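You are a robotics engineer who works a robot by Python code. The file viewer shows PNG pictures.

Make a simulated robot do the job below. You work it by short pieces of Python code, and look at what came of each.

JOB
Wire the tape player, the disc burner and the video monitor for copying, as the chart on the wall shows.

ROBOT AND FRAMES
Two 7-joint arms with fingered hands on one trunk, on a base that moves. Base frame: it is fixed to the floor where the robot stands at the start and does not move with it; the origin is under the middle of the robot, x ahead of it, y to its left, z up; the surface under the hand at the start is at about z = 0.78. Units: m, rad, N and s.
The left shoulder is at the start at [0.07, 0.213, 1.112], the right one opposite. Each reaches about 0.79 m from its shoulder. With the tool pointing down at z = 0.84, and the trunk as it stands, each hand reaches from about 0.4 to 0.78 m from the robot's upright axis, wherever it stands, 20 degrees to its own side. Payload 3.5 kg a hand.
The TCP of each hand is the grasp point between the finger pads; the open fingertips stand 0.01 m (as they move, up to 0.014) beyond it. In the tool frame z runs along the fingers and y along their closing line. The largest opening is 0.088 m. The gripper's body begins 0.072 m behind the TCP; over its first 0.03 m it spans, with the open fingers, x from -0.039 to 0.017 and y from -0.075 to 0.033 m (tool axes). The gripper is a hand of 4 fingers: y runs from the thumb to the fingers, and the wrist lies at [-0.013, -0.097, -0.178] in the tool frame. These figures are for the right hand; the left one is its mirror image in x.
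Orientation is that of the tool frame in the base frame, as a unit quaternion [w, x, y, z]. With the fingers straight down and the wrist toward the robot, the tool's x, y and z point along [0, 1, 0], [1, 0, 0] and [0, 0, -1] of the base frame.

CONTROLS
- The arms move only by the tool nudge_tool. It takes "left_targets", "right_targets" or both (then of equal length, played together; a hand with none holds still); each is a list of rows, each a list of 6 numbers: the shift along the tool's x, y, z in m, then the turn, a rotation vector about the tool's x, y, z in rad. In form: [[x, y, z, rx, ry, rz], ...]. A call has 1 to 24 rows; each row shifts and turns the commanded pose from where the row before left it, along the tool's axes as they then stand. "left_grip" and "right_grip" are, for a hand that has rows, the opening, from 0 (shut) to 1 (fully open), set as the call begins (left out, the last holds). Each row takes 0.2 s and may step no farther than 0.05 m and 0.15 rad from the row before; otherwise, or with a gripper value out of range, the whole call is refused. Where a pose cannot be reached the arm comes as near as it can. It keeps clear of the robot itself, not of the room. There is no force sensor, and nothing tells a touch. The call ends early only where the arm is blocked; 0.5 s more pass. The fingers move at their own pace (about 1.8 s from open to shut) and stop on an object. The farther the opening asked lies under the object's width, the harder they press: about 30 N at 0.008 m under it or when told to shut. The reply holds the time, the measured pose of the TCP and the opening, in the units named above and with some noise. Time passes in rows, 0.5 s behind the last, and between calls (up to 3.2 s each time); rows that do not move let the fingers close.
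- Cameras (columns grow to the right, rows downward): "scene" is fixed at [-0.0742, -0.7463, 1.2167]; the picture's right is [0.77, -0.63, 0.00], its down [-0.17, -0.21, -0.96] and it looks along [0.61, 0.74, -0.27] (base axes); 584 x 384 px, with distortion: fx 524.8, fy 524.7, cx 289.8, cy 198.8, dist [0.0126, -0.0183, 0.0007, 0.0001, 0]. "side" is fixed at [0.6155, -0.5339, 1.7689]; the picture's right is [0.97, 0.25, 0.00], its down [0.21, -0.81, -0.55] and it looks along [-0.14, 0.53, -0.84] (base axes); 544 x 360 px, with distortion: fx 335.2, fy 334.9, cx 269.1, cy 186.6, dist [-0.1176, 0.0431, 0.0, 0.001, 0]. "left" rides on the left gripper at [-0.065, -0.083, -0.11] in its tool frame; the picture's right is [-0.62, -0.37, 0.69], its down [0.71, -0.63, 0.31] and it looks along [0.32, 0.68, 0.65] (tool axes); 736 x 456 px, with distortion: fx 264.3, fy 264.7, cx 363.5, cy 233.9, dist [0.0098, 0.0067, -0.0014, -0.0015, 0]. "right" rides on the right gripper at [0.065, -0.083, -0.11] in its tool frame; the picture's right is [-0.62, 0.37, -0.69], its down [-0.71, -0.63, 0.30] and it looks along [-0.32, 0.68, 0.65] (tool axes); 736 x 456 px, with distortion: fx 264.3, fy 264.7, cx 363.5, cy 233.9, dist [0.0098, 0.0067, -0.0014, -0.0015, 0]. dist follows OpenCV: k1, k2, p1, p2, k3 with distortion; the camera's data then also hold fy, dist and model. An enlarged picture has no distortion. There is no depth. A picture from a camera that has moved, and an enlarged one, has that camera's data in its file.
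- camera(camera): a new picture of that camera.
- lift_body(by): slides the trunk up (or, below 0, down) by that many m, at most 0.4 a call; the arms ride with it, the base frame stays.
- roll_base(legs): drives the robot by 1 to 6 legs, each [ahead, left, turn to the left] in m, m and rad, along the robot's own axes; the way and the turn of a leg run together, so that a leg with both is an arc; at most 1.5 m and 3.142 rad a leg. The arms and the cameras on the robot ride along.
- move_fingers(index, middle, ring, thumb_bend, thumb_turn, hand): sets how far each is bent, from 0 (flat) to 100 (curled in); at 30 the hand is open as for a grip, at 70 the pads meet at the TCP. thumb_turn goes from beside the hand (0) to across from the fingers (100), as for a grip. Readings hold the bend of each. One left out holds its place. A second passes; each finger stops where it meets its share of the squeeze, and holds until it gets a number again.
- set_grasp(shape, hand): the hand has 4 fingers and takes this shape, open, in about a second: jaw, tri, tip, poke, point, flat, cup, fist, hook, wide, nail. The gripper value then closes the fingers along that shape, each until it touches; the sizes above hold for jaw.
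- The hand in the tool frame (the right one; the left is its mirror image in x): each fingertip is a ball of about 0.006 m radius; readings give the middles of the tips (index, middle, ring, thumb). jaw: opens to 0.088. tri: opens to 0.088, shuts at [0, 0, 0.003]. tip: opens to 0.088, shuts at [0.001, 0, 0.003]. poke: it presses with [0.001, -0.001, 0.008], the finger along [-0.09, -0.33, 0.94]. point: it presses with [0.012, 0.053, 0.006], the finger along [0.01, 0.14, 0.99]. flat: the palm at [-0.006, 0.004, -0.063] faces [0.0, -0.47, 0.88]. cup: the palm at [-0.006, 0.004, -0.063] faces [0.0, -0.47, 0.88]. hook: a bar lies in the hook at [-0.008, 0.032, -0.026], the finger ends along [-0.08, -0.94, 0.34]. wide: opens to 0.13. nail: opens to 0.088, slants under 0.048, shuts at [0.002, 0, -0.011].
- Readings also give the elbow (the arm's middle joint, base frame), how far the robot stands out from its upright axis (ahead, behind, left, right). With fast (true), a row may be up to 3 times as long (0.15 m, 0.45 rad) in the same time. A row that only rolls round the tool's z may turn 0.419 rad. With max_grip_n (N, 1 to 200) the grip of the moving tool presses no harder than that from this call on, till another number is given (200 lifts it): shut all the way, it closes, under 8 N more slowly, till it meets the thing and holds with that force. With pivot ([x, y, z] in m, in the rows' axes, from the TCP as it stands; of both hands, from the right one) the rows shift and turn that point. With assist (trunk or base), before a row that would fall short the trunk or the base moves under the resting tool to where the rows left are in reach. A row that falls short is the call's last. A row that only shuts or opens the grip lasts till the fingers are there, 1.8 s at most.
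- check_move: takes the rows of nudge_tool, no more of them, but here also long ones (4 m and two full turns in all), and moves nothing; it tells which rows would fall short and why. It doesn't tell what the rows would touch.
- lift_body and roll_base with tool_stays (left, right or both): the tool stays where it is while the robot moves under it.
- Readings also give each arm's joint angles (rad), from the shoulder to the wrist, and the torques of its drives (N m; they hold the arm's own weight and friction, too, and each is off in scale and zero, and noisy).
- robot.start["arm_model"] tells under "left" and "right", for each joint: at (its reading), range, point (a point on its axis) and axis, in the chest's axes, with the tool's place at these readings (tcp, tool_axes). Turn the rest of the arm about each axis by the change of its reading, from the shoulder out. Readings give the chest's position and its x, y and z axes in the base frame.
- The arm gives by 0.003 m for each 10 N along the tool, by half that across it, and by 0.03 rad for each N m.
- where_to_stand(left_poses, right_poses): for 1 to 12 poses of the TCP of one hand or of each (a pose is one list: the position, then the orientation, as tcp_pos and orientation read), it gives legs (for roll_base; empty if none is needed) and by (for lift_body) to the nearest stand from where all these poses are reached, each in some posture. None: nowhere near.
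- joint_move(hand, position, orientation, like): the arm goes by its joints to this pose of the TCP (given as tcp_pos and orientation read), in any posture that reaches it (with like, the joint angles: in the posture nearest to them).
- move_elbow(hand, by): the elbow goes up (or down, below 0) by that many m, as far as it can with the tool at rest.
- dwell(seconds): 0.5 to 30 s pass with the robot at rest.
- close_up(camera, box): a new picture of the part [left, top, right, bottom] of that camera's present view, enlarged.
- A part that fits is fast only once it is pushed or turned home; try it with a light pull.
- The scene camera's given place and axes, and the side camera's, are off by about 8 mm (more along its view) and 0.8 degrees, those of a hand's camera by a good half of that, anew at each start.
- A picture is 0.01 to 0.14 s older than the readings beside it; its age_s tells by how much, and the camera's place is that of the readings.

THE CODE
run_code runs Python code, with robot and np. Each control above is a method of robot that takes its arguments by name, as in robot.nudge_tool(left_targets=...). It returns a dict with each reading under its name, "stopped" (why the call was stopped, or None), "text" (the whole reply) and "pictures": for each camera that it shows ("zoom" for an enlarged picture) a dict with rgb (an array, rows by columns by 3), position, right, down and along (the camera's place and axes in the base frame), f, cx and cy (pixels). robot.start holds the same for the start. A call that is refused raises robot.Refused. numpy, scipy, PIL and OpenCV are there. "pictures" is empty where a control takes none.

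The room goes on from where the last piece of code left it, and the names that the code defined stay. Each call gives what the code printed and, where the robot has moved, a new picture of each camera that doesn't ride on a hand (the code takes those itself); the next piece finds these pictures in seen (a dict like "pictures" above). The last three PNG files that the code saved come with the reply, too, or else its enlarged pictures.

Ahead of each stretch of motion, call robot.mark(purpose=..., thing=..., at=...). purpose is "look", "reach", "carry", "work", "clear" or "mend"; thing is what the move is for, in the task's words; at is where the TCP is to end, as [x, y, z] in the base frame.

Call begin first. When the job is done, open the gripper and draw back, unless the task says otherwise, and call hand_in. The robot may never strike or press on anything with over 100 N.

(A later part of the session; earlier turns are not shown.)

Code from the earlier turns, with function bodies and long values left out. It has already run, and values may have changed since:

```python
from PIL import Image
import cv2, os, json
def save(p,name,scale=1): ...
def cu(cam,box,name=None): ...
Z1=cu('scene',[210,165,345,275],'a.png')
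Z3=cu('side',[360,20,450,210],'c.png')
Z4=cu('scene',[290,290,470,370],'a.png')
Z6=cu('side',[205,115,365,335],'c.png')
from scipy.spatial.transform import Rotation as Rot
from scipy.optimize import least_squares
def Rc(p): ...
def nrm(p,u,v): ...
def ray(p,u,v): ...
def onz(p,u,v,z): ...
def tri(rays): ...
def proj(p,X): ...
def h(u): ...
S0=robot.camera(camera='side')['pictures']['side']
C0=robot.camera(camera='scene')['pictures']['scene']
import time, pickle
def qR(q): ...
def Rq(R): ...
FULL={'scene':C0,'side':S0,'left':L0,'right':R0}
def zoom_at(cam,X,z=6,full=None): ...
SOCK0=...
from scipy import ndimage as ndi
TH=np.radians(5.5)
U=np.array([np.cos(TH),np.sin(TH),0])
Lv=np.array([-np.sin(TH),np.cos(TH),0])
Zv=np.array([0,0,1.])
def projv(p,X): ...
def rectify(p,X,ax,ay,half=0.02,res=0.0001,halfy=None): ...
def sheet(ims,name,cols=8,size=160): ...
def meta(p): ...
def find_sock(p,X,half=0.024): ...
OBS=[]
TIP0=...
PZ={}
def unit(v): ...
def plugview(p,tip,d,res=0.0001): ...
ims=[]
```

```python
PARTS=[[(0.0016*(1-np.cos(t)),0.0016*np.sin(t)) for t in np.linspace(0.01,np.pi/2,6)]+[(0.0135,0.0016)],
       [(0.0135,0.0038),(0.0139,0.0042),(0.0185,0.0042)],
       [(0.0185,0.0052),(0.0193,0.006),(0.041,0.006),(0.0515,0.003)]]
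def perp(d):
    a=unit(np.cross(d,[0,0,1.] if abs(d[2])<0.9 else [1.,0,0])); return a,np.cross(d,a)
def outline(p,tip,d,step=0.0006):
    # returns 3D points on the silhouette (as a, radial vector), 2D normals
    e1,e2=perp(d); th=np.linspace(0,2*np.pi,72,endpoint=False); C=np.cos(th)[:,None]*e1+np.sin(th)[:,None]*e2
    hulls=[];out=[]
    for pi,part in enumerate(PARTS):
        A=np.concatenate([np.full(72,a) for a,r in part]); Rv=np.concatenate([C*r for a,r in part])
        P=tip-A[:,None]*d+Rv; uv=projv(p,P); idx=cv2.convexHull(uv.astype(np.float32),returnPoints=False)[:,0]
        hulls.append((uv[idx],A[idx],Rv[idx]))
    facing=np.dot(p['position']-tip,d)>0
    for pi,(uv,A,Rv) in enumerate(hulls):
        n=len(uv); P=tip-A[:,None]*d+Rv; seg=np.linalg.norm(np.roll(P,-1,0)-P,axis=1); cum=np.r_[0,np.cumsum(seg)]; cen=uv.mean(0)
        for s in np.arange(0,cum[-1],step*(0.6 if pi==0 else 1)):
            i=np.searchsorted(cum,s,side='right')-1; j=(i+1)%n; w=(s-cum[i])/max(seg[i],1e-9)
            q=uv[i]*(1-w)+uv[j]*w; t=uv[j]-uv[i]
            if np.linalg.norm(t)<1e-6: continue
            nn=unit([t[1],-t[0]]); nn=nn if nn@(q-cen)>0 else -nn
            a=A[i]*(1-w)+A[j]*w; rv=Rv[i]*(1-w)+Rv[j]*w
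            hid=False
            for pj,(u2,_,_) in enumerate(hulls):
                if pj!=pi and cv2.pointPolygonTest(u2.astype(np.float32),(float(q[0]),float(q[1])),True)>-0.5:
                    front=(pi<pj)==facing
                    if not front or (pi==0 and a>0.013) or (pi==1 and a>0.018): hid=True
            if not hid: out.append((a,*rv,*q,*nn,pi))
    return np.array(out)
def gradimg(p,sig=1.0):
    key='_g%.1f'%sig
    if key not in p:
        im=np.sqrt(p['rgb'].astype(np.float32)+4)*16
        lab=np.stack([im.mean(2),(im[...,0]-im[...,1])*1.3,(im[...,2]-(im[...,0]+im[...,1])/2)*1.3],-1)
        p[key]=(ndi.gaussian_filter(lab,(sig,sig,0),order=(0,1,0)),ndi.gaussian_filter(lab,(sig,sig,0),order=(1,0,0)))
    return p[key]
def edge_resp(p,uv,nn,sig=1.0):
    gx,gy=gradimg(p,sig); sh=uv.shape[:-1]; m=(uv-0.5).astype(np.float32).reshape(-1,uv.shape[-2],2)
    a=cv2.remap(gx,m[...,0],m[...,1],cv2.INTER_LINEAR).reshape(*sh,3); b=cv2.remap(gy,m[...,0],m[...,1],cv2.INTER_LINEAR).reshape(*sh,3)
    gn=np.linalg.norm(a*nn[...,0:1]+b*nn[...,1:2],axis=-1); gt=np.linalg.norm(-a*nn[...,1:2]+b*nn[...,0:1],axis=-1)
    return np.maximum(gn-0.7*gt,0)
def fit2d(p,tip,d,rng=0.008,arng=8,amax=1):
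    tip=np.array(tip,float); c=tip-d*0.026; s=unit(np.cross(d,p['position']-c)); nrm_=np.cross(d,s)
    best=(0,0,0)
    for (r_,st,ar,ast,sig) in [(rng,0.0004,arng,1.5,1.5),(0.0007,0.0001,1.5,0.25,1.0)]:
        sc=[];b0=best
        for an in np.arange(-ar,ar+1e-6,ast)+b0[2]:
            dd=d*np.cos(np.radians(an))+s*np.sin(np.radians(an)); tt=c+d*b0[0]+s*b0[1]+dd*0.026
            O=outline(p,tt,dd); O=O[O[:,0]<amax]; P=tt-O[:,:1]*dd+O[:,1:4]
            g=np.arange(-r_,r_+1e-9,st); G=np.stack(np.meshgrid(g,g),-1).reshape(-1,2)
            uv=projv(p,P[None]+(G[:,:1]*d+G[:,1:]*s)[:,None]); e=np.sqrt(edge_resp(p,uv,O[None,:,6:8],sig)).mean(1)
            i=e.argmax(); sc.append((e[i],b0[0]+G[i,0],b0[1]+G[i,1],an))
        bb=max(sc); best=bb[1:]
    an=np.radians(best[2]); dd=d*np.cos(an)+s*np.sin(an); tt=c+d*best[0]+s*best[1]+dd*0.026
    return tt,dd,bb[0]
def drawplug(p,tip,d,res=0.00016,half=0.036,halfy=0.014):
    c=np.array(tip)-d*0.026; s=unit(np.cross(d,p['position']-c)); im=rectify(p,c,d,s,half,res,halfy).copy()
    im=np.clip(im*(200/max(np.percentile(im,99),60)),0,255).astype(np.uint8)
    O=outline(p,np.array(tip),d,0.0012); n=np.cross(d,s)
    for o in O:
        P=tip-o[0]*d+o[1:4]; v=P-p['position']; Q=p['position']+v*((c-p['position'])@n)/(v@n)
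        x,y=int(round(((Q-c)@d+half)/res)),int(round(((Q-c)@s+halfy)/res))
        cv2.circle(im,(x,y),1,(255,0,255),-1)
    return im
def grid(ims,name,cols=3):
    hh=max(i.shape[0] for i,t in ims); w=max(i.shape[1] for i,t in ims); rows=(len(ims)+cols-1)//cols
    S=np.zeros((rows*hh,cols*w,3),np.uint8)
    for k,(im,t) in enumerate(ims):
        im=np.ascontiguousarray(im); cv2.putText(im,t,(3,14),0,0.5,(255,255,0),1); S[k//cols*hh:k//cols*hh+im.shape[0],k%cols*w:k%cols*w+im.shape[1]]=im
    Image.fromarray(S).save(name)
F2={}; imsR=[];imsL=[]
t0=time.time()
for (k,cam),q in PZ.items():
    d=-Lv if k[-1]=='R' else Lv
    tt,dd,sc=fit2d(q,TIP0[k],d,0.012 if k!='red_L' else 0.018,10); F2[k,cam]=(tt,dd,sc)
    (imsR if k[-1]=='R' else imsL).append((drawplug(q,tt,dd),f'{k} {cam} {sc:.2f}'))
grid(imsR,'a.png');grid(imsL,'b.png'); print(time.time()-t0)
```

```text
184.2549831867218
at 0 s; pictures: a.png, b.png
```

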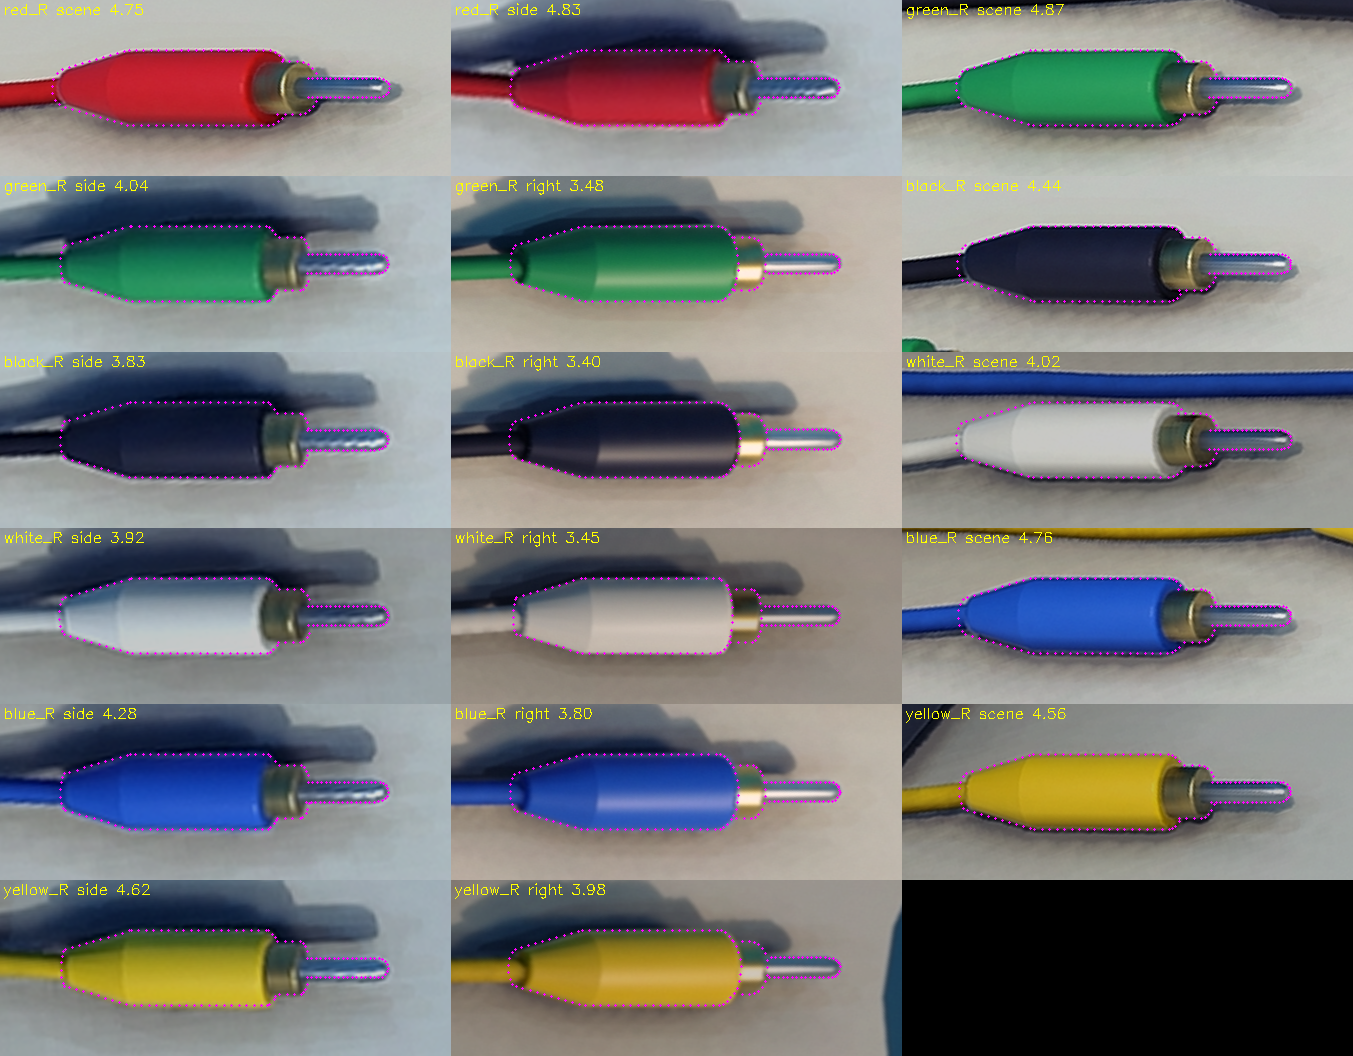

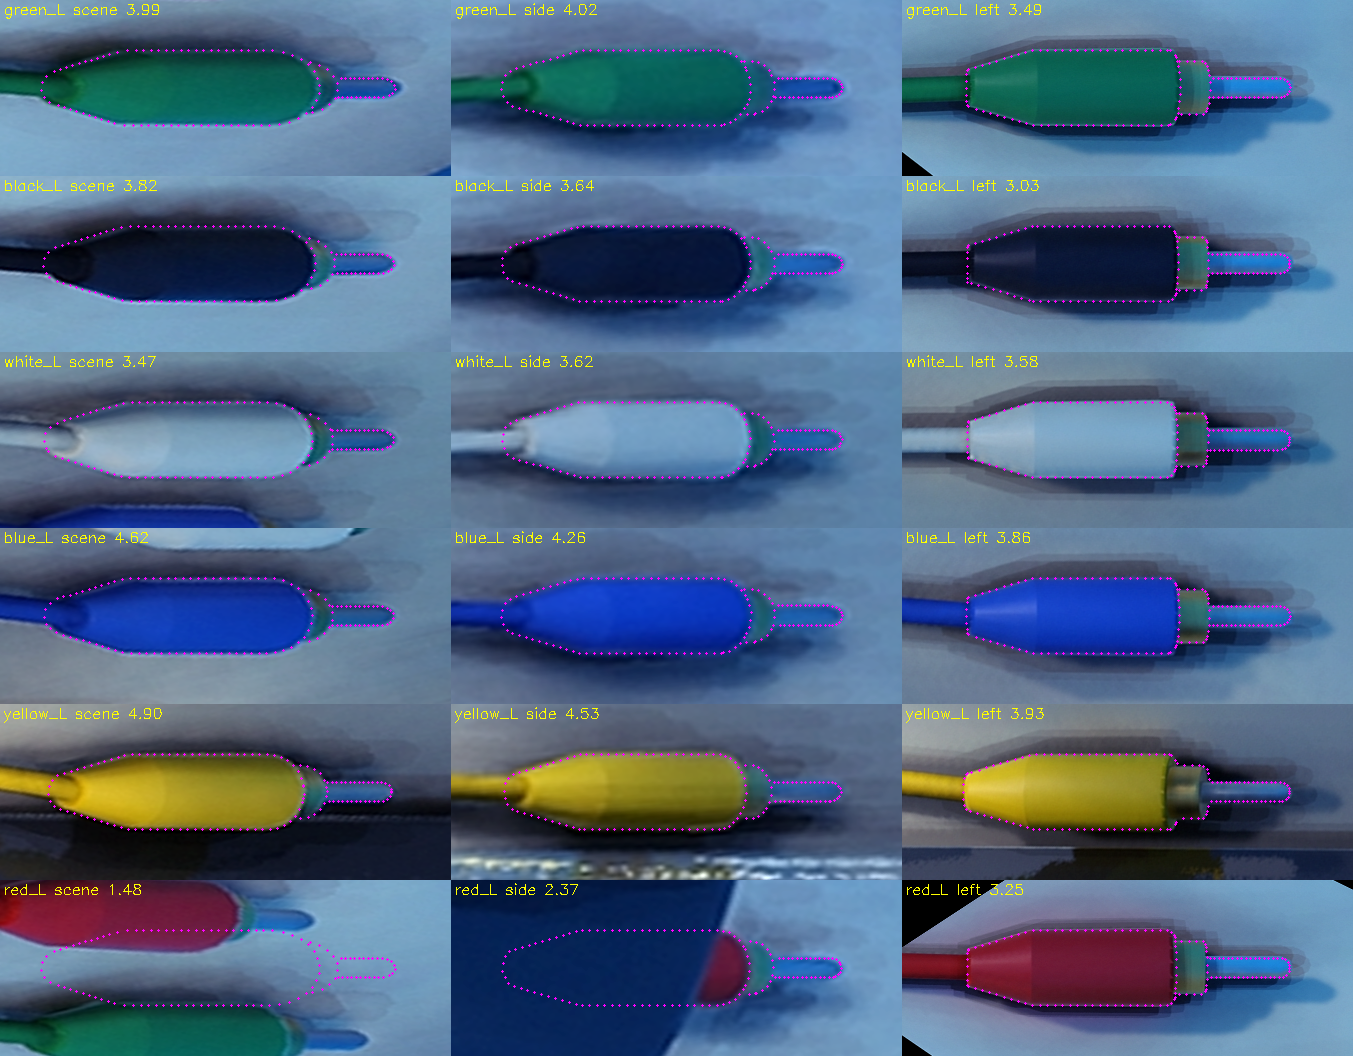

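```python
del F2['red_L','scene'],F2['red_L','side']
tt,dd,sc=fit2d(PZ['red_L','scene'],F2['red_L','left'][0],F2['red_L','left'][1],0.009,4); F2['red_L','scene']=(tt,dd,sc); print(sc)
for (k,cam),(tt,dd,sc) in F2.items():
    q=PZ[k,cam]
    OBS.append((cam,{a:b for a,b in q.items() if a!='rgb' and a[0]!='_'},('plug',k,0.004),projv(q,tt-dd*0.004),1.0,'start'))
    OBS.append((cam,{a:b for a,b in q.items() if a!='rgb' and a[0]!='_'},('plug',k,0.040),projv(q,tt-dd*0.040),1.0,'start'))
CAMS=['scene','side','left','right']
SK=list(SOCK0); PK=list(TIP0)
def corr_cam(m,c,n=None):
    R=Rc(m); pos=np.array(m['position'],float)
    if n is not None: pos=pos+n[:3]; R=Rot.from_rotvec(n[3:]).as_matrix()@R
    return pos+R@c[:3],R@Rot.from_rotvec(c[3:]).as_matrix()
BA={}
def run_ba(verbose=True):
    states=sorted({(o[0],o[5]) for o in OBS if o[0] in('left','right')}|{(o[2][1],o[5]) for o in OBS if isinstance(o[2],tuple) and o[2][0]=='tool'})
    extra=sorted({o[2][1] for o in OBS if isinstance(o[2],tuple) and o[2][0]=='pt'})
    def unpack(v):
        D={};i=0
        D['cam']={c:v[j*6:j*6+6] for j,c in enumerate(CAMS)}; i=24
        D['zt']=v[i]; i+=1
        D['dev']={d:v[i+j*5:i+j*5+5] for j,d in enumerate('btm')}; i+=15  # x,y,z,yaw,gap
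        D['sp']=v[i]; i+=1
        D['plug']={k:v[i+j*4:i+j*4+4] for j,k in enumerate(PK)}; i+=4*len(PK)
        D['st']={s:v[i+j*6:i+j*6+6] for j,s in enumerate(states)}; i+=6*len(states)
        D['pt']={s:v[i+j*3:i+j*3+3] for j,s in enumerate(extra)}
        D['sock']={}
        for k in SK:
            x,y,z,yaw,gap=D['dev'][k[0]]; n='VLR'.index(k[1])*D['sp']+(gap if (k[2]=='I')!=(k[0]=='m') else 0)
            D['sock'][k]=np.array([x+np.sin(yaw)*n,y-np.cos(yaw)*n,z])
        return D
    Rs=[Rc(o[1]) for o in OBS]
    def res(v,det=False):
        D=unpack(v); r=[]
        CR={c:Rot.from_rotvec(D['cam'][c][3:]).as_matrix() for c in CAMS}; SR={s:Rot.from_rotvec(n[3:]).as_matrix() for s,n in D['st'].items()}
        for o,R in zip(OBS,Rs):
            cam,m,k,uv,sg,tag=o
            if isinstance(k,str): X=D['sock'][k]
            elif k[0]=='plug':
                x,y,yaw,pit=D['plug'][k[1]]; a=k[2]-0.03; X=np.array([x-np.cos(yaw)*a,y-np.sin(yaw)*a,D['zt']+0.006-pit*a])
            elif k[0]=='tool': X=np.array(k[2])+D['st'][k[1],tag][:3]
            else: X=D['pt'][k[1]]
            pos=m['position']
            if (cam,tag) in D['st']: pos=pos+D['st'][cam,tag][:3]; R=SR[cam,tag]@R
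            pos=pos+R@D['cam'][cam][:3]; R=R@CR[cam]; c=(X-pos)@R
            r.append((np.array([m['f']*c[0]/c[2]+m['cx'],m['f']*c[1]/c[2]+m['cy']])-uv)/sg)
        if det: return np.array(r)
        r=[np.concatenate(r)]
        for c in CAMS: r.append(D['cam'][c]/(np.array([.005,.005,.008,.008,.008,.008])*(1 if c in('scene','side') else 0.55)))
        for s in states: r.append(D['st'][s]/np.array([.0006]*3+[.002]*3))
        r.append(np.array([D['plug'][k][3] for k in PK])/0.01)
        return np.concatenate(r)
    v0=np.r_[np.zeros(24),0.778,*SOCK0['bVO'],TH,0.157,*SOCK0['tVO'],TH,0.175,*SOCK0['mVI'],TH,0.147,0.036]
    for k in PK:
        d=-Lv if k[-1]=='R' else Lv; c=np.array(TIP0[k])-d*0.03; v0=np.r_[v0,c[0],c[1],np.arctan2(d[1],d[0]),0]
    v0=np.r_[v0,np.zeros(6*len(states))]
    for e in extra: v0=np.r_[v0,PT0[e]]
    so=least_squares(res,v0,loss='soft_l1',f_scale=2.5,x_scale='jac',max_nfev=40)
    D=unpack(so.x); BA.clear(); BA.update(D); BA['res']=res(so.x,True)
    cov=np.linalg.pinv(so.jac.T@so.jac); sd=np.sqrt(np.diag(cov))
    if verbose:
        print('rms',np.sqrt((BA['res']**2).mean()),'zt',D['zt'],sd[24],'sp',D['sp'])
        for j,c in enumerate(CAMS): print(c,D['cam'][c]*1000,sd[j*6:j*6+6]*1000)
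        for j,d in enumerate('btm'): print(d,D['dev'][d],np.degrees(D['dev'][d][3]),sd[25+5*j:30+5*j]*1000)
        print([(o[0],o[2] if isinstance(o[2],str) else o[2][:2],o[5],r.round(1)) for o,r in zip(OBS,BA['res']) if np.abs(r).max()>3])
PT0={}
run_ba()
for k in PK:
    x,y,yaw,pit=BA['plug'][k]; P=np.array([x,y,0]); print(k,P[:2],round(np.degrees(yaw),1),round(pit,3),'s,l',round((BA['sock']['tVO']-P)@U,4),round(P@Lv,4))
for k in SK: print(k,BA['sock'][k],round((BA['sock']['tVO']-BA['sock'][k])@U,4),round(BA['sock'][k]@Lv,4))
```

```text
3.8999521978247307
rms 0.39795720040292704 zt 0.7777812370781669 0.0023906037986316546 sp 0.03628930341960594
scene [  1.7623  -0.0743 -14.1728   4.8776   1.6629   4.7328] [2.9809 2.262  2.9236 0.8613 2.6434 1.0344]
side [ -1.6213   4.4824  -2.3308   1.4851   4.2711 -10.7869] [3.5462 3.2061 2.8273 2.3637 2.9911 3.0065]
left [-2.2715  2.2868  3.1493 -0.8834 -4.86   -3.2025] [1.9781 2.0866 2.6775 2.5928 2.5272 2.3974]
right [ 0.5298  0.2174  1.1118 -1.1826  1.6747  5.6524] [1.9621 1.9986 2.4873 2.6139 2.2301 2.6057]
b [0.5813 0.2714 0.8924 0.1074 0.1565] 6.151594889816288 [2.5908 2.1339 2.3236 2.745  0.3524]
t [0.5801 0.2814 0.8178 0.1074 0.1765] 6.1518542123126245 [2.627  2.1439 2.3736 2.7347 0.3892]
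m [ 0.619  -0.0797  0.8056  0.1079  0.1483] 6.184046599742745 [2.3611 2.0571 2.3823 2.8867 0.3387]
[]
red_R [ 0.4118 -0.2176] -83.4 -0.002 s,l 0.2154 -0.2561
green_R [ 0.4787 -0.2645] -81.3 0.003 s,l 0.1532 -0.3091
black_R [ 0.5142 -0.2858] -84.1 0.002 s,l 0.1199 -0.3338
white_R [ 0.5644 -0.1882] -82.8 0.001 s,l 0.0607 -0.2414
blue_R [ 0.5957 -0.2608] -83.8 0.001 s,l 0.0364 -0.3167
yellow_R [ 0.6339 -0.299 ] -83.6 -0.001 s,l 0.0021 -0.3584
green_L [0.3915 0.2814] 99.0 -0.004 s,l 0.1878 0.2426
black_L [0.455  0.2636] 96.1 0.0 s,l 0.1262 0.2188
white_L [0.5069 0.2601] 97.1 -0.001 s,l 0.0749 0.2103
blue_L [0.5362 0.2887] 96.3 0.0 s,l 0.043 0.2359
yellow_L [0.5845 0.1502] 96.6 -0.0 s,l 0.0082 0.0935
red_L [0.3632 0.2317] 96.2 0.001 s,l 0.2207 0.1959
bVO [0.5813 0.2714 0.8924] -0.0002 0.2144
bLO [0.5852 0.2353 0.8924] -0.0006 0.1782
bRO [0.5891 0.1992 0.8924] -0.001 0.1419
bVI [0.598  0.1158 0.8924] -0.002 0.058
bLI [0.6019 0.0797 0.8924] -0.0024 0.0217
bRI [0.6058 0.0437 0.8924] -0.0028 -0.0146
tVO [0.5801 0.2814 0.8178] 0.0 0.2245
tLO [0.584  0.2453 0.8178] -0.0004 0.1882
tRO [0.5879 0.2092 0.8178] -0.0008 0.1519
tVI [0.599  0.1058 0.8178] -0.002 0.0479
tLI [0.6029 0.0698 0.8178] -0.0024 0.0116
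tRI [0.6068 0.0337 0.8178] -0.0028 -0.0246
mVI [ 0.619  -0.0797  0.8056] -0.0041 -0.1387
mLI [ 0.6229 -0.1158  0.8056] -0.0045 -0.175
mRI [ 0.6268 -0.1519  0.8056] -0.005 -0.2113
mVO [ 0.635  -0.2272  0.8056] -0.0059 -0.287
at 0 s; pictures: none, as the robot has not moved
```

```python
TH=0.1075; U=np.array([np.cos(TH),np.sin(TH),0]); Lv=np.array([-np.sin(TH),np.cos(TH),0])
robot.mark(purpose='reach',thing='plug of the yellow lead',at=[0.634,-0.299,0.79])
r=robot.set_grasp(shape='tip',hand='right')
r=robot.set_grasp(shape='tip',hand='left')
print(r['text']); ST=r
def refresh(cams=CAMS):
    for c in cams: FULL[c]=robot.camera(camera=c)['pictures'][c]
refresh()
X=np.array(r['right_tcp_pos'])+[-0.01,0,0.04]
a=zoom_at('scene',X,4.5);b=zoom_at('side',X,5)
X=np.array(r['left_tcp_pos'])+[-0.01,0,0.04]
c=zoom_at('scene',X,5);d=zoom_at('side',X,6)
grid([(i['rgb'],'') for i in (a,b,c,d)],'a.png',2)
save(FULL['right'],'b.png',1.5)
```

```text
clock: 1.8
left_tcp_pos: [0.4855, 0.2824, 1.0705]
left_orientation: [-0.001, 0.707, 0.707, -0.001]
left_finger_gap: 0.0877
left_shape: tip
left_bend: [31.0, 90.0, 92.0, 33.0, 97.0]
left_fingertips: [[-0.0001, 0.0492, 0.002], [0.008, -0.0026, -0.0359], [0.0207, -0.0069, -0.0418], [0.0003, -0.0511, 0.0005]]
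left_joint angles: [2.967, -0.04, -0.382, 2.051, -0.318, -0.298, -0.143]
left_joint torques: [9.29, -2.17, -1.82, -4.0, -0.28, 0.41, 0.0]
left_elbow: [0.1476, 0.2105, 1.3993]
right_tcp_pos: [0.5393, -0.1486, 1.0988]
right_orientation: [-0.001, 0.707, 0.707, 0.0]
right_finger_gap: 0.0879
right_shape: tip
right_bend: [31.0, 93.0, 95.0, 30.0, 97.0]
right_fingertips: [[0.0001, 0.0487, 0.0018], [-0.0072, -0.0023, -0.0398], [-0.0209, -0.0057, -0.0473], [-0.0007, -0.0501, 0.0009]]
right_joint angles: [2.862, 0.087, 0.309, 1.806, 0.326, -0.422, -0.016]
right_joint torques: [9.7, 0.28, 1.0, -5.79, -0.04, 0.44, -0.02]
right_elbow: [0.176, -0.2309, 1.3892]
trunk travel left (down, up): [-0.675, 0.165]
robot x, y, heading: [0.0018, 0.0003, 0.001]
stands out: [0.596, 0.265, 0.337, 0.286]
chest position: [0.003, 0.0008, 1.1106]
chest axes: [[1.0, 0.0, -0.0025], [0.0, 1.0, -0.0003], [0.0025, 0.0003, 1.0]]
at 2 s; pictures: scene, side, a.png, b.png
```

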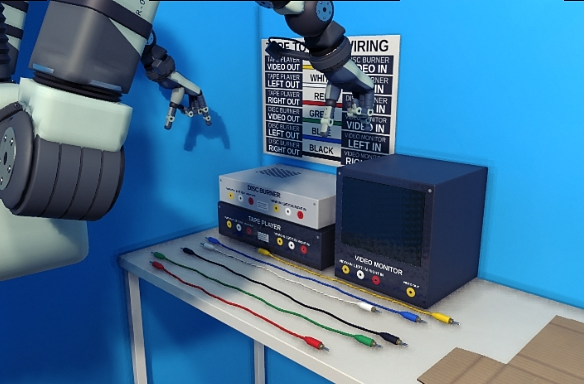

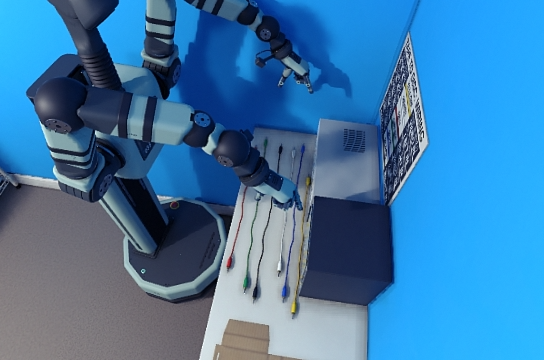

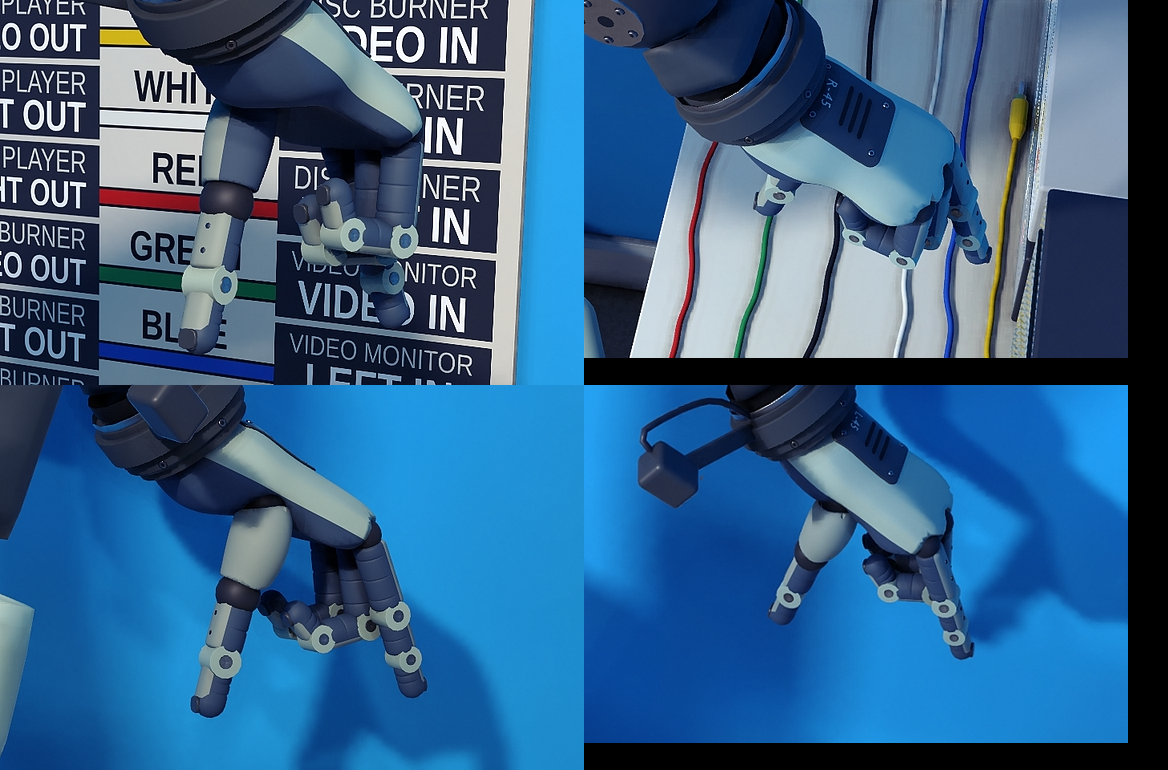

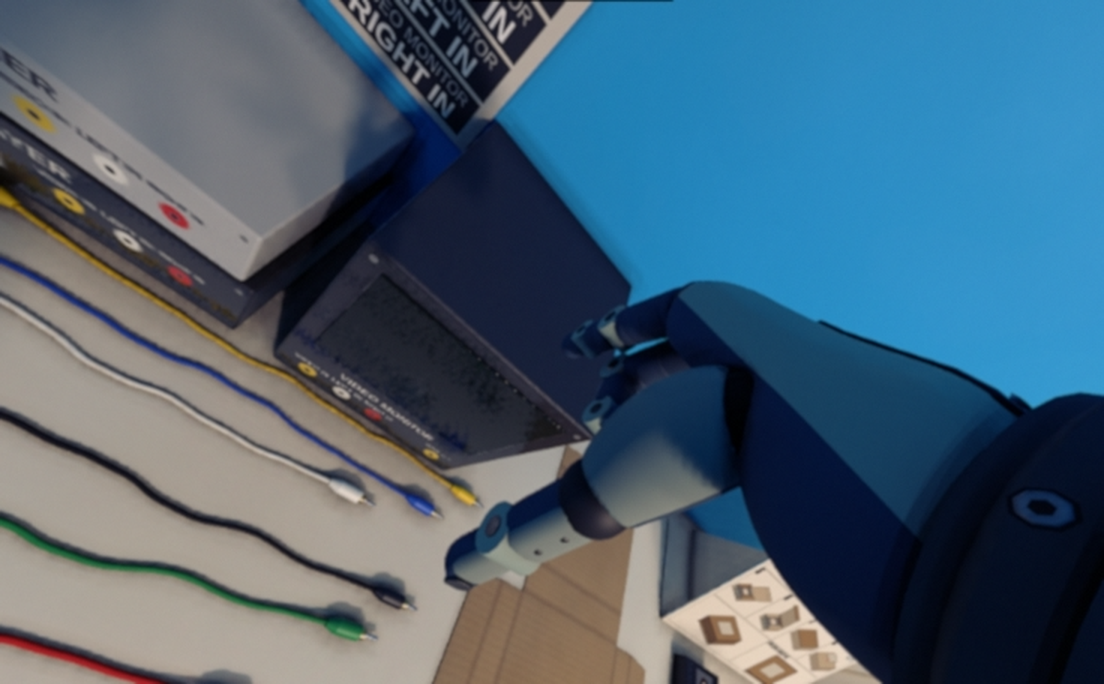

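```python
def cc(p,cam=None):
    cam=cam or p['cam']; q=dict(p); pos,R=corr_cam(p,BA['cam'][cam]); q['position']=pos; q['right'],q['down'],q['along']=R.T; q['raw']={k:v for k,v in p.items() if k!='rgb' and k[0]!='_'}; q['cam']=cam
    return q
def pose(r,hand): return np.array(r[hand+'_tcp_pos']),qR(r[hand+'_orientation'])
def totool(X,r,hand):
    p,R=pose(r,hand); return R.T@(X-p)
A_,B_,C_,D_=map(cc,(a,b,c,d))
for nm,u1,u2 in [('ringPIP',(404,241),(319,261)),('ringDIP',(353,237),(270,238)),('idx tip',(392,311),(394,254))]:
    X,e=tri([ray(A_,*u1),ray(B_,*u2)]); print(nm,totool(X,ST,'right'),round(e[0],4))
for nm,u1,u2 in [('idxPIP',(399,230),(368,229)),('idxDIP',(407,275),(371,253)),('idxMCP',(372,145),(345,163)),('thumbIP',(224,278),(205,215)),('thumbMCP',(238,210),(222,172)),('midDIP',(319,255),(304,209)),('thumb tip',(209,318),(195,229)),('idx tip',(412,300),(378,263)),('cam',(168,25),(84,92))]:
    X,e=tri([ray(C_,*u1),ray(D_,*u2)]); print(nm,totool(X,ST,'left'),round(e[0],4))
ims=[]
for q,hand in [(A_,'right'),(B_,'right'),(C_,'left'),(D_,'left')]:
    p,R=pose(ST,hand); im=q['rgb'].copy()
    for t in ST[hand+'_fingertips']:
        X=p+R@t; uv=projv(q,X); rad=0.006*q['f']/((X-q['position'])@q['along']); cv2.circle(im,tuple(int(x*16) for x in uv-0.5),int(rad*16),(255,0,0),1,cv2.LINE_AA,4)
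    ims.append((im,''))
grid(ims,'a.png',2)
# wall
S1=cc(S0,'side'); C1=cc(C0,'scene')
Z9=cc(cu('side',[150,170,250,240],'b.png'),'side')
Z10=cc(cu('scene',[100,150,290,290],'c.png'),'scene')
```

```text
ringPIP [-0.0326  0.022  -0.0296] 0.0001
ringDIP [-0.029  -0.0012 -0.0325] 0.0003
idx tip [-0.0018  0.0519  0.0017] 0.0006
idxPIP [-0.0072  0.043  -0.0287] 0.0025
idxDIP [-0.0035  0.047  -0.009 ] 0.001
idxMCP [-0.0104  0.028  -0.0678] 0.0009
thumbIP [-0.0052 -0.0443 -0.0148] 0.0009
thumbMCP [-0.0048 -0.0362 -0.0435] 0.0003
midDIP [ 0.0063  0.0076 -0.0204] 0.0002
thumb tip [ 0.0009 -0.0503  0.0019] 0.0
idx tip [0.0022 0.0515 0.0026] 0.0001
cam [-0.0656 -0.093  -0.1229] 0.0003
at 2 s; pictures: a.png, b.png, c.png
```

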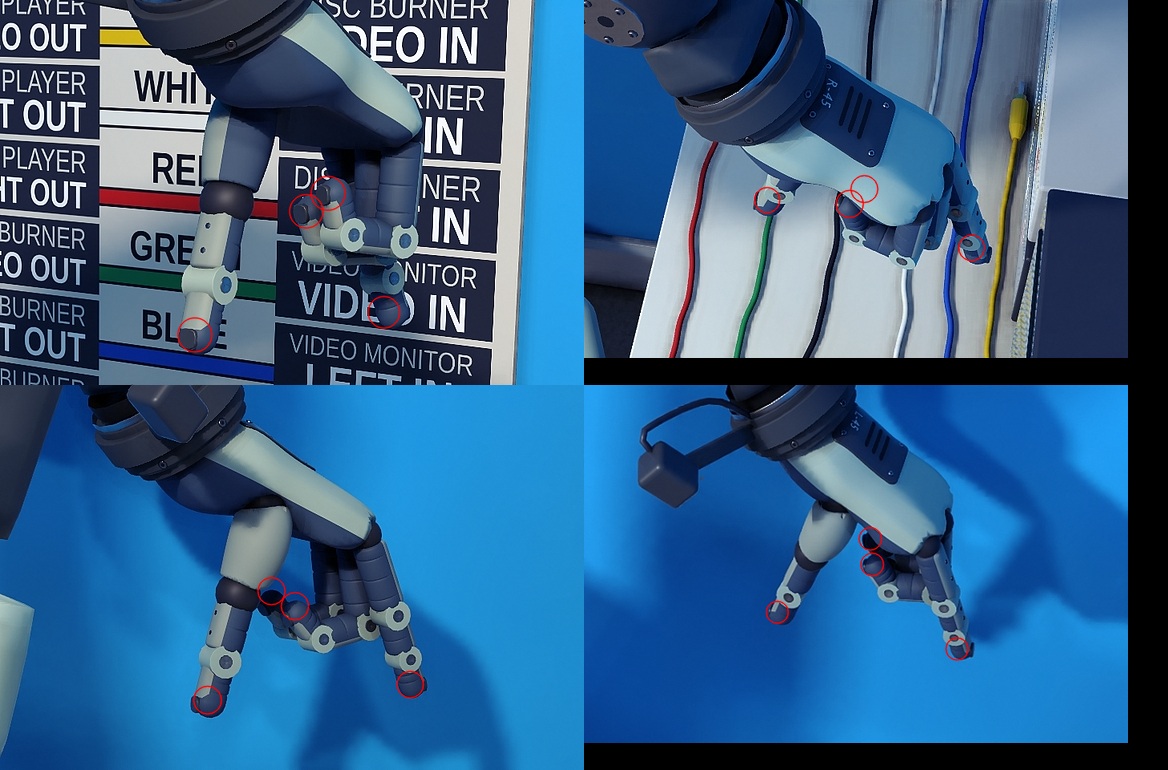

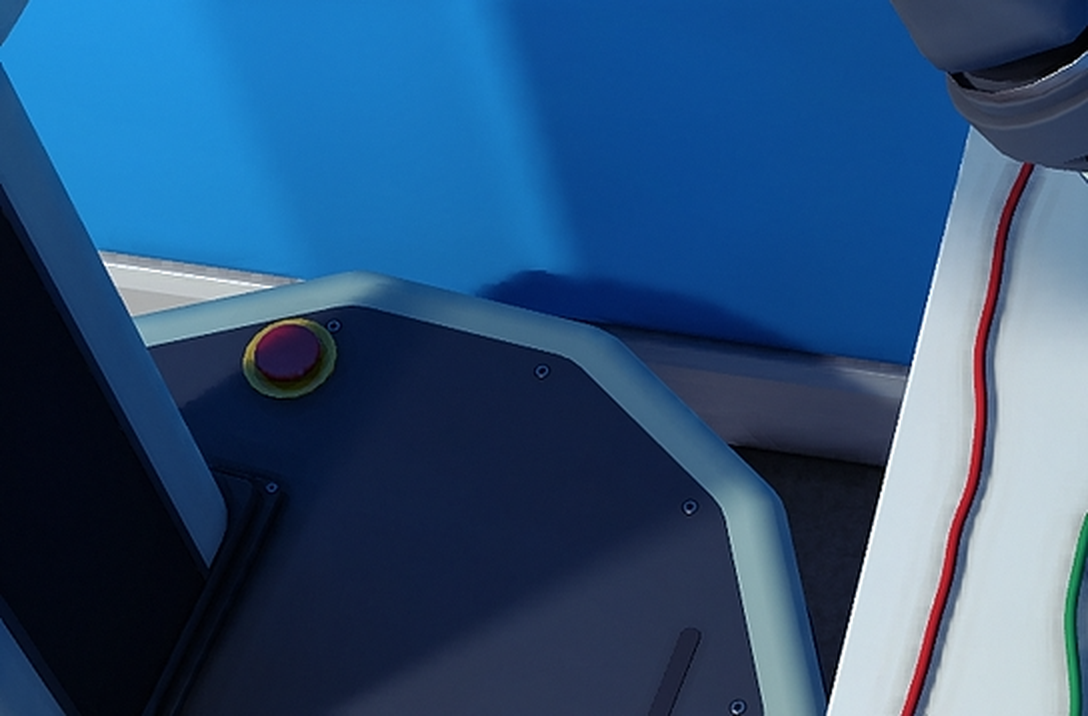

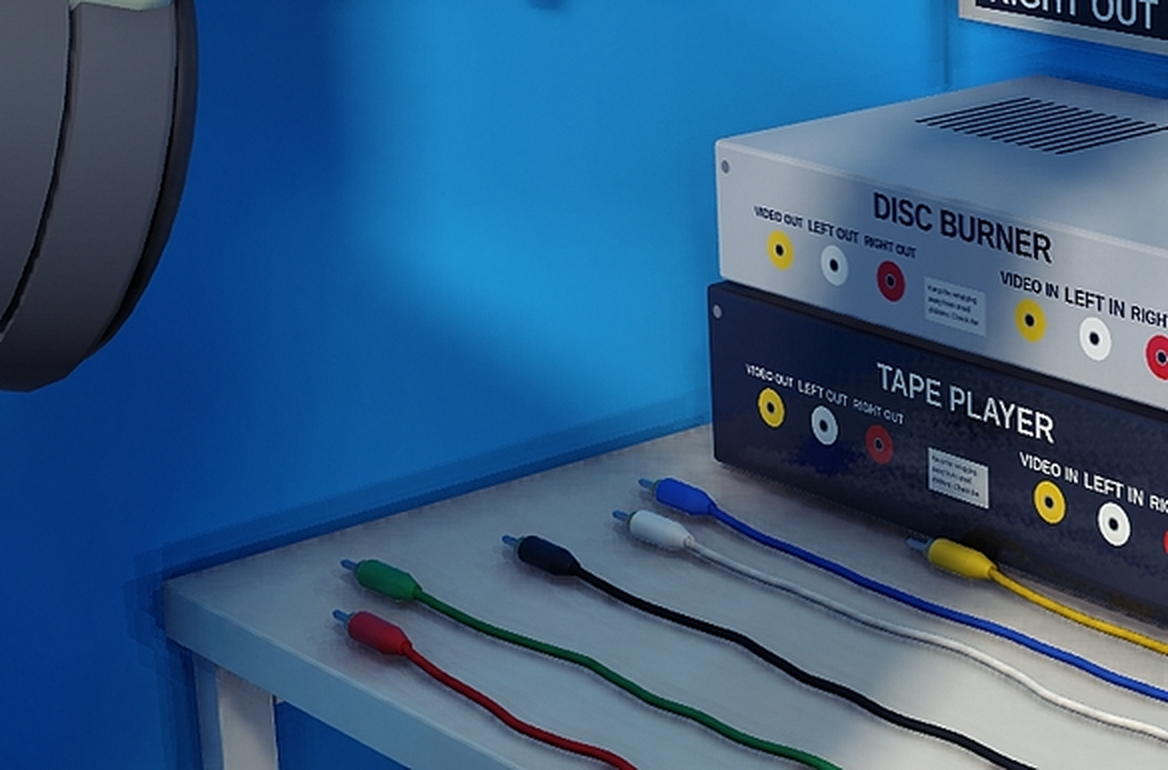

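```python
S_FACE=BA['sock']['tVO']@U
def sl(X): X=np.asarray(X); return np.array([S_FACE-X@U,X@Lv,X[2]])
def W(s,l,z): return (S_FACE-s)*U+l*Lv+z*Zv
ZT=BA['zt']
print('baseboard',sl(onz(Z9,430,231,0)), sl(onz(S1,100/2,369/2,0)))
print('table corner',sl(onz(Z10,82,290,ZT)),sl(onz(Z10,354,213,ZT)))
# vertical wall corner
o1,d1=ray(Z10,947/2,50/2); Z3c=cc(Z3,'side')
for uv in [(572/2,12/2),(408/2,400/2)]:
    o2,d2=ray(Z3c,*uv); A=np.array([d1[:2],-d2[:2]]).T; t=np.linalg.solve(A,(o2-o1)[:2]); print('corner',sl(o1+d1*t[0]))
Z6c=cc(Z6,'side');Z1c=cc(Z1,'scene');Z4c=cc(Z4,'scene')
print('cardboard',sl(onz(Z6c,365/2,659/2,ZT+0.003)),sl(onz(Z6c,492/2,680/2,ZT+.003)))
def onface(p,u,v,s=0):
    o,d=ray(p,u,v); return o+d*((S_FACE-s-o@U)/(d@U))
for nm,uv in [('burner TL',(176,74)),('burner TR',(866,244)),('tape TL',(165,256)),('tape BR',(888,745)),('mon TL',(997,12))]: print(nm,sl(onface(Z1c,uv[0]/2,uv[1]/2)))
print('mon BR',sl(onface(Z4c,444,126)))
for k in PK:
    x,y,yaw,pit=BA['plug'][k]; print(k,sl([x,y,0])[:2],round(np.degrees(yaw-TH),1))
for k in SK: print(k,sl(BA['sock'][k]))
AM=robot.start['arm_model']
def fk(hand,q,chest=np.array([0.003,0.0008,1.1106]),CR=None):
    m=AM[hand]; R=np.eye(3); t=np.zeros(3); pts=[];axs=[]
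    for i in range(7):
        p=np.array(m['point'][i]); a=unit(m['axis'][i]); pts.append(R@p+t); axs.append(R@a)
        Ri=Rot.from_rotvec(a*(q[i]-m['at'][i])).as_matrix(); t=R@(p-Ri@p)+t; R=R@Ri
    CR=CR0 if CR is None else CR
    return CR@(R@m['tcp']+t)+chest,CR@R@np.array(m['tool_axes']).T,np.array(pts)@CR.T+chest,np.array(axs)@CR.T
CR0=np.array(ST['chest axes']).T
for hand in ('left','right'):
    p,R,pts,_=fk(hand,ST[hand+'_joint angles']); print(p,ST[hand+'_tcp_pos'],pts[3],ST[hand+'_elbow'],R.T@(pts[4:].T-p[:,None]))
```

```text
baseboard [ 0.4119  0.3069 -0.    ] [1.6473 0.3339 0.    ]
table corner [0.2431 0.3179 0.7778] [-0.0374  0.3132  0.7778]
corner [-0.2103  0.3274  0.9346]
corner [-0.1923  0.3076  0.9398]
cardboard [ 0.1842 -0.4216  0.7808] [ 0.0715 -0.4213  0.7808]
burner TL [0.     0.2488 0.9346]
burner TR [ 0.     -0.0701  0.9347]
tape TL [0.     0.2594 0.8669]
tape BR [ 0.     -0.0808  0.7819]
mon TL [ 0.     -0.1169  1.0099]
mon BR [ 0.     -0.3282  0.7837]
red_R [ 0.2209 -0.2606] -89.5
green_R [ 0.1594 -0.3143] -87.5
black_R [ 0.1264 -0.3393] -90.2
white_R [ 0.066  -0.2476] -89.0
blue_R [ 0.0426 -0.3232] -90.0
yellow_R [ 0.0088 -0.3653] -89.8
green_L [0.1875 0.2378] 92.8
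black_L [0.1263 0.2133] 89.9
white_L [0.0751 0.2042] 90.9
blue_L [0.0428 0.2295] 90.1
yellow_L [0.0097 0.0866] 90.5
red_L [0.221  0.1914] 90.0
bVO [-0.0001  0.2075  0.8924]
bLO [-0.0001  0.1712  0.8924]
bRO [-0.0001  0.1349  0.8924]
bVI [-0.0001  0.051   0.8924]
bLI [-0.0001  0.0147  0.8924]
bRI [-0.0001 -0.0216  0.8924]
tVO [0.     0.2175 0.8178]
tLO [0.     0.1812 0.8178]
tRO [0.     0.1449 0.8178]
tVI [0.     0.0409 0.8178]
tLI [0.     0.0047 0.8178]
tRI [ 0.     -0.0316  0.8178]
mVI [ 0.0001 -0.1457  0.8056]
mLI [ 0.     -0.182   0.8056]
mRI [ 0.     -0.2183  0.8056]
mVO [-0.     -0.294   0.8056]
[0.4826 0.2839 1.0707] [0.4855, 0.2824, 1.0705] [0.1478 0.2123 1.3969] [0.1476, 0.2105, 1.3993] [[ 0.0096  0.0126  0.0126]
 [-0.1552 -0.0969 -0.0637]
 [-0.2204 -0.1778 -0.1339]]
[ 0.5368 -0.1477  1.0984] [0.5393, -0.1486, 1.0988] [ 0.1779 -0.2292  1.3865] [0.176, -0.2309, 1.3892] [[-0.0121 -0.0126 -0.0126]
 [-0.1602 -0.0969 -0.0638]
 [-0.2127 -0.1778 -0.1339]]
at 2 s; pictures: none, as the robot has not moved
```

```python
def handR(hand,d,t,roll=0):
    """tool rotation so that plug direction d lies at tilt t on the ring side; roll>0 lowers the fingers' side"""
    d=unit(d); up=unit(Zv-d*(Zv@d)); t=np.radians(t); sg=1 if hand=='left' else -1
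    z=np.sin(t)*d-np.cos(t)*up; x=sg*(np.cos(t)*d+np.sin(t)*up); R=np.array([x,np.cross(z,x),z]).T
    return Rot.from_rotvec(d*np.radians(roll)*sg).as_matrix()@R
def ik(hand,p,R,q0,chest=np.array([0.003,0.0008,1.1106]),qn=None,it=60):
    q=np.array(q0,float); rg=np.array(AM[hand]['range'])
    for i in range(it):
        P,Rr,pts,ax=fk(hand,q,chest); e=np.r_[p-P,0.3*Rot.from_matrix(R@Rr.T).as_rotvec()]
        if np.linalg.norm(e)<1e-4: break
        J=np.vstack([np.cross(ax,P-pts).T,0.3*ax.T]); Wt=np.ones(7)
        for _ in range(3):
            Jw=J*Wt; dq=Wt*(Jw.T@np.linalg.solve(Jw@Jw.T+1e-5*np.eye(6),e))
            bad=((q+dq<rg[:,0])&(dq<0))|((q+dq>rg[:,1])&(dq>0))
            if not (bad&(Wt>0)).any(): break
            Wt[bad]=0
        dq*=min(1,0.2/max(np.abs(dq).max(),1e-9)); q=np.clip(q+dq,rg[:,0],rg[:,1])
    return q,np.linalg.norm(e)
def hand_spheres(hand):
    S=[((0,0.016,0.005),.006),((0,-0.016,0.005),.006),((0.002,0.022,-0.011),.0075),((0.004,0.033,-0.026),.0075),((0.009,0.028,-0.068),.010),((0.006,0.031,-0.047),.007),
       ((0,-0.022,-0.012),.008),((0,-0.026,-0.042),.009),((0.002,-0.025,-0.07),.016),
       ((-0.026,0.022,-0.0296),.009),((-0.024,-0.001,-0.0325),.008),((-0.010,0.026,-0.025),.008),((-0.009,0.005,-0.021),.008),((-0.029,0.022,-0.069),.011),((-0.010,0.024,-0.072),.011),
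       ((0.003,0.003,-0.085),.017),((-0.023,0.003,-0.085),.017),((-0.0126,-0.025,-0.098),.030),((-0.0126,-0.052,-0.118),.040),((-0.0126,-0.097,-0.178),.043),((0.0656,-0.093,-0.123),.023),((0.04,-0.078,-0.128),.012)]
    P=np.array([s[0] for s in S]); 
    if hand=='left': P[:,0]*=-1
    return P,np.array([s[1] for s in S])
BOX={'tape':((-0.2,0),(-0.081,0.26),(ZT,0.868)),'burner':((-0.2,0),(-0.071,0.25),(0.868,0.935)),'monitor':((-0.205,0),(-0.329,-0.116),(ZT,1.01)),'wallL':((-1,2),(0.32,1),(0,3)),'wallB':((-1,-0.208),(-2,2),(0,3)),'table':((-0.21,0.245),(-2,0.316),(ZT-0.04,ZT))}
def slv(P): return np.stack([S_FACE-P@U,P@Lv,P[...,2]],-1)
def spheres(hand,p,R,q=None,chest=np.array([0.003,0.0008,1.1106])):
    P,r=hand_spheres(hand); P=P@R.T+p
    if q is not None:
        pts=fk(hand,q,chest)[2]; A=[pts[4]]+[pts[3]+(pts[4]-pts[3])*w for w in (0,.25,.5,.75)]+[pts[1]+(pts[3]-pts[1])*w for w in (0,.33,.66)]
        P=np.vstack([P,A]); r=np.r_[r,0.045,0.06,0.05,0.048,0.045,0.065,0.06,0.06]
    return P,r
def clear(hand,p,R,q=None,**kw):
    P,r=spheres(hand,p,R,q,**kw); Q=slv(P); out={}
    for k,b in BOX.items():
        b=np.array(b); dd=np.maximum(b[:,0]-Q,Q-b[:,1]); ds=np.linalg.norm(np.maximum(dd,0),axis=1)+np.minimum(dd.max(1),0)-r; out[k]=(round(ds.min()*1000),int(ds.argmin()))
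    return out
PIN=np.array([0,0,0.005]); AG=0.0335
def plugpose(k):
    x,y,yaw,pit=BA['plug'][k]; d=np.array([np.cos(yaw),np.sin(yaw),0]); return np.array([x,y,BA['zt']+0.006])+d*0.03,d
def pickpose(hand,tip,d,t,a=AG):
    R=handR(hand,d,t); return tip-d*a-R@PIN,R
def inspose(hand,k,t,roll,back=0):
    R=handR(hand,U,t,roll); return BA['sock'][k]-U*(AG-0.0135+back)-R@PIN,R
def interp_ik(hand,q,p1,R1,n=15,**kw):
    p0,R0=fk(hand,q,**kw)[:2]; w=Rot.from_matrix(R1@R0.T).as_rotvec()
    for s in np.linspace(0,1,n+1)[1:]: q,e=ik(hand,p0+(p1-p0)*s,Rot.from_rotvec(w*s).as_matrix()@R0,q,**kw)
    return q,e
def report(hand,nm,p,R,q0):
    q,e=interp_ik(hand,q0,p,R); c=clear(hand,p,R,q); print(nm,q.round(2),'err %.4f'%e,'elbow',fk(hand,q)[2][3].round(2),{k:v for k,v in c.items() if v[0]<35}); return q
qL=ST['left_joint angles'];qR_=ST['right_joint angles']
for k in ['white_L','blue_L','red_L','green_L','black_L']: report('left',k,*pickpose('left',*plugpose(k),33),qL)
report('left','yellowL',*pickpose('left',W(0.098,-0.05,ZT+.006),Lv,33),qL)
for k,ro in [('tVO',18),('tVO',25),('tLO',10),('tRO',0),('bVO',18),('bLO',10),('bRO',0)]: report('left',k+str(ro),*inspose('left',k,33,ro),qL)
for k in ['white_R','blue_R','red_R','green_R','black_R']: report('right',k,*pickpose('right',*plugpose(k),33),qR_)
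report('right','yellow_R',*pickpose('right',*plugpose('yellow_R'),0,0.028),qR_)
report('right','yellow_R2',*pickpose('right',W(0.04,-0.56,ZT+.006),-Lv,33),qR_)
for k in ['bVI','bRI','mVI','mRI']: report('right',k,*inspose('right',k,33,0),qR_)
report('right','high',W(0.05,-0.1,1.27),handR('right',-Lv,0),qR_)
print(robot.check_move(right_targets=[[-0.15,0.09,0.3,0,0,0]])['text'])
```

```text
white_L [ 2.04 -0.4   0.    1.86  0.58  0.22  0.34] err 0.0000 elbow [0.33 0.1  1.21] {'tape': (34, 3), 'table': (0, 0)}
blue_L [ 1.99 -0.39 -0.16  1.77  0.43  0.2   0.27] err 0.0000 elbow [0.33 0.11 1.2 ] {'tape': (2, 3), 'burner': (11, 13), 'table': (0, 0)}
red_L [ 1.99 -0.36  0.43  2.33  1.18  0.41  0.86] err 0.0000 elbow [0.33 0.1  1.2 ] {'table': (0, 0)}
green_L [ 2.05 -0.39  0.15  2.28  0.83  0.47  0.69] err 0.0000 elbow [0.32 0.1  1.21] {'table': (0, 0)}
black_L [ 2.07 -0.38  0.1   2.07  0.7   0.36  0.45] err 0.0000 elbow [0.32 0.1  1.22] {'table': (0, 0)}
yellowL [ 1.64 -0.4   0.96  1.05  1.43  0.3  -0.17] err 0.0426 elbow [0.33 0.08 1.11] {'table': (0, 0)}
tVO18 [ 2.12  0.08 -0.4   1.7  -0.72  0.04 -1.81] err 0.0000 elbow [0.33 0.25 1.24] {'tape': (8, 9), 'burner': (14, 10), 'wallL': (-12, 22), 'table': (29, 0)}
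tVO25 [ 2.13 -0.03 -0.41  1.73 -0.63  0.07 -1.76] err 0.0000 elbow [0.33 0.22 1.24] {'tape': (8, 9), 'burner': (14, 10), 'wallL': (19, 22), 'table': (27, 0)}
tLO10 [ 2.1   0.12 -0.34  1.69 -0.78  0.06 -1.78] err 0.0000 elbow [0.34 0.26 1.23] {'tape': (8, 9), 'burner': (12, 9), 'wallL': (-9, 22), 'table': (31, 0)}
tRO0 [ 2.05  0.18 -0.27  1.65 -0.87  0.08 -1.77] err 0.0000 elbow [0.34 0.27 1.22] {'tape': (8, 9), 'burner': (9, 9), 'wallL': (-11, 22), 'table': (34, 0)}
bVO18 [ 2.32  0.04 -0.41  1.77 -0.71 -0.08 -1.75] err 0.0000 elbow [0.3  0.24 1.29] {'tape': (22, 0), 'burner': (8, 9), 'wallL': (-1, 22)}
bLO10 [ 2.31  0.08 -0.35  1.77 -0.77 -0.05 -1.71] err 0.0000 elbow [0.31 0.25 1.29] {'tape': (23, 0), 'burner': (8, 9), 'wallL': (2, 22)}
bRO0 [ 2.27  0.14 -0.28  1.75 -0.85 -0.01 -1.68] err 0.0000 elbow [0.31 0.26 1.28] {'tape': (25, 1), 'burner': (8, 9), 'wallL': (0, 22)}
white_R [ 2.01 -0.37  0.12  1.66  0.59  0.24  0.04] err 0.0000 elbow [ 0.33 -0.1   1.2 ] {'monitor': (26, 3), 'table': (0, 0)}
blue_R [ 1.97 -0.18  0.03  1.57  0.48  0.27 -0.14] err 0.0000 elbow [ 0.35 -0.16  1.2 ] {'monitor': (2, 3), 'table': (0, 0)}
red_R [ 2.04 -0.34  0.34  2.26  1.01  0.58  0.54] err 0.0000 elbow [ 0.33 -0.1   1.21] {'table': (0, 0)}
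green_R [ 2.07 -0.23  0.08  2.08  0.6   0.61  0.11] err 0.0000 elbow [ 0.34 -0.14  1.22] {'table': (0, 0)}
black_R [ 2.06 -0.15  0.04  1.94  0.53  0.52 -0.02] err 0.0000 elbow [ 0.34 -0.17  1.22] {'table': (0, 0)}
yellow_R [ 1.94  0.36  0.08  1.3  -0.08 -0.03 -0.45] err 0.0000 elbow [ 0.34 -0.31  1.18] {'monitor': (19, 15), 'table': (0, 0)}
yellow_R2 [ 1.89  0.3  -0.16  1.29  0.1   0.24 -0.63] err 0.0000 elbow [ 0.35 -0.3   1.17] {'table': (0, 0)}
bVI [ 2.15 -0.29  0.3   1.39 -0.39 -0.04 -1.35] err 0.0000 elbow [ 0.32 -0.12  1.24] {'tape': (25, 0), 'burner': (8, 9)}
bRI [ 2.17 -0.12  0.25  1.5  -0.46 -0.06 -1.5 ] err 0.0000 elbow [ 0.33 -0.17  1.25] {'tape': (25, 0), 'burner': (8, 9)}
mVI [ 1.94  0.12  0.09  1.43 -0.63 -0.09 -1.79] err 0.0000 elbow [ 0.35 -0.25  1.19] {'monitor': (8, 9), 'table': (22, 0)}
mRI [ 1.92  0.28  0.04  1.36 -0.69 -0.22 -1.87] err 0.0000 elbow [ 0.35 -0.29  1.18] {'monitor': (8, 9), 'table': (22, 0)}
high [ 2.76 -0.18  0.35  0.98  0.33 -1.1  -0.05] err 0.0000 elbow [ 0.2  -0.15  1.37] {}
every row is in reach
right fingertips at the last pose, as now bent (base frame): [[0.677, -0.298, 0.797], [0.625, -0.305, 0.839], [0.622, -0.319, 0.846], [0.578, -0.298, 0.798]]
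at 2 s; pictures: scene, side
```

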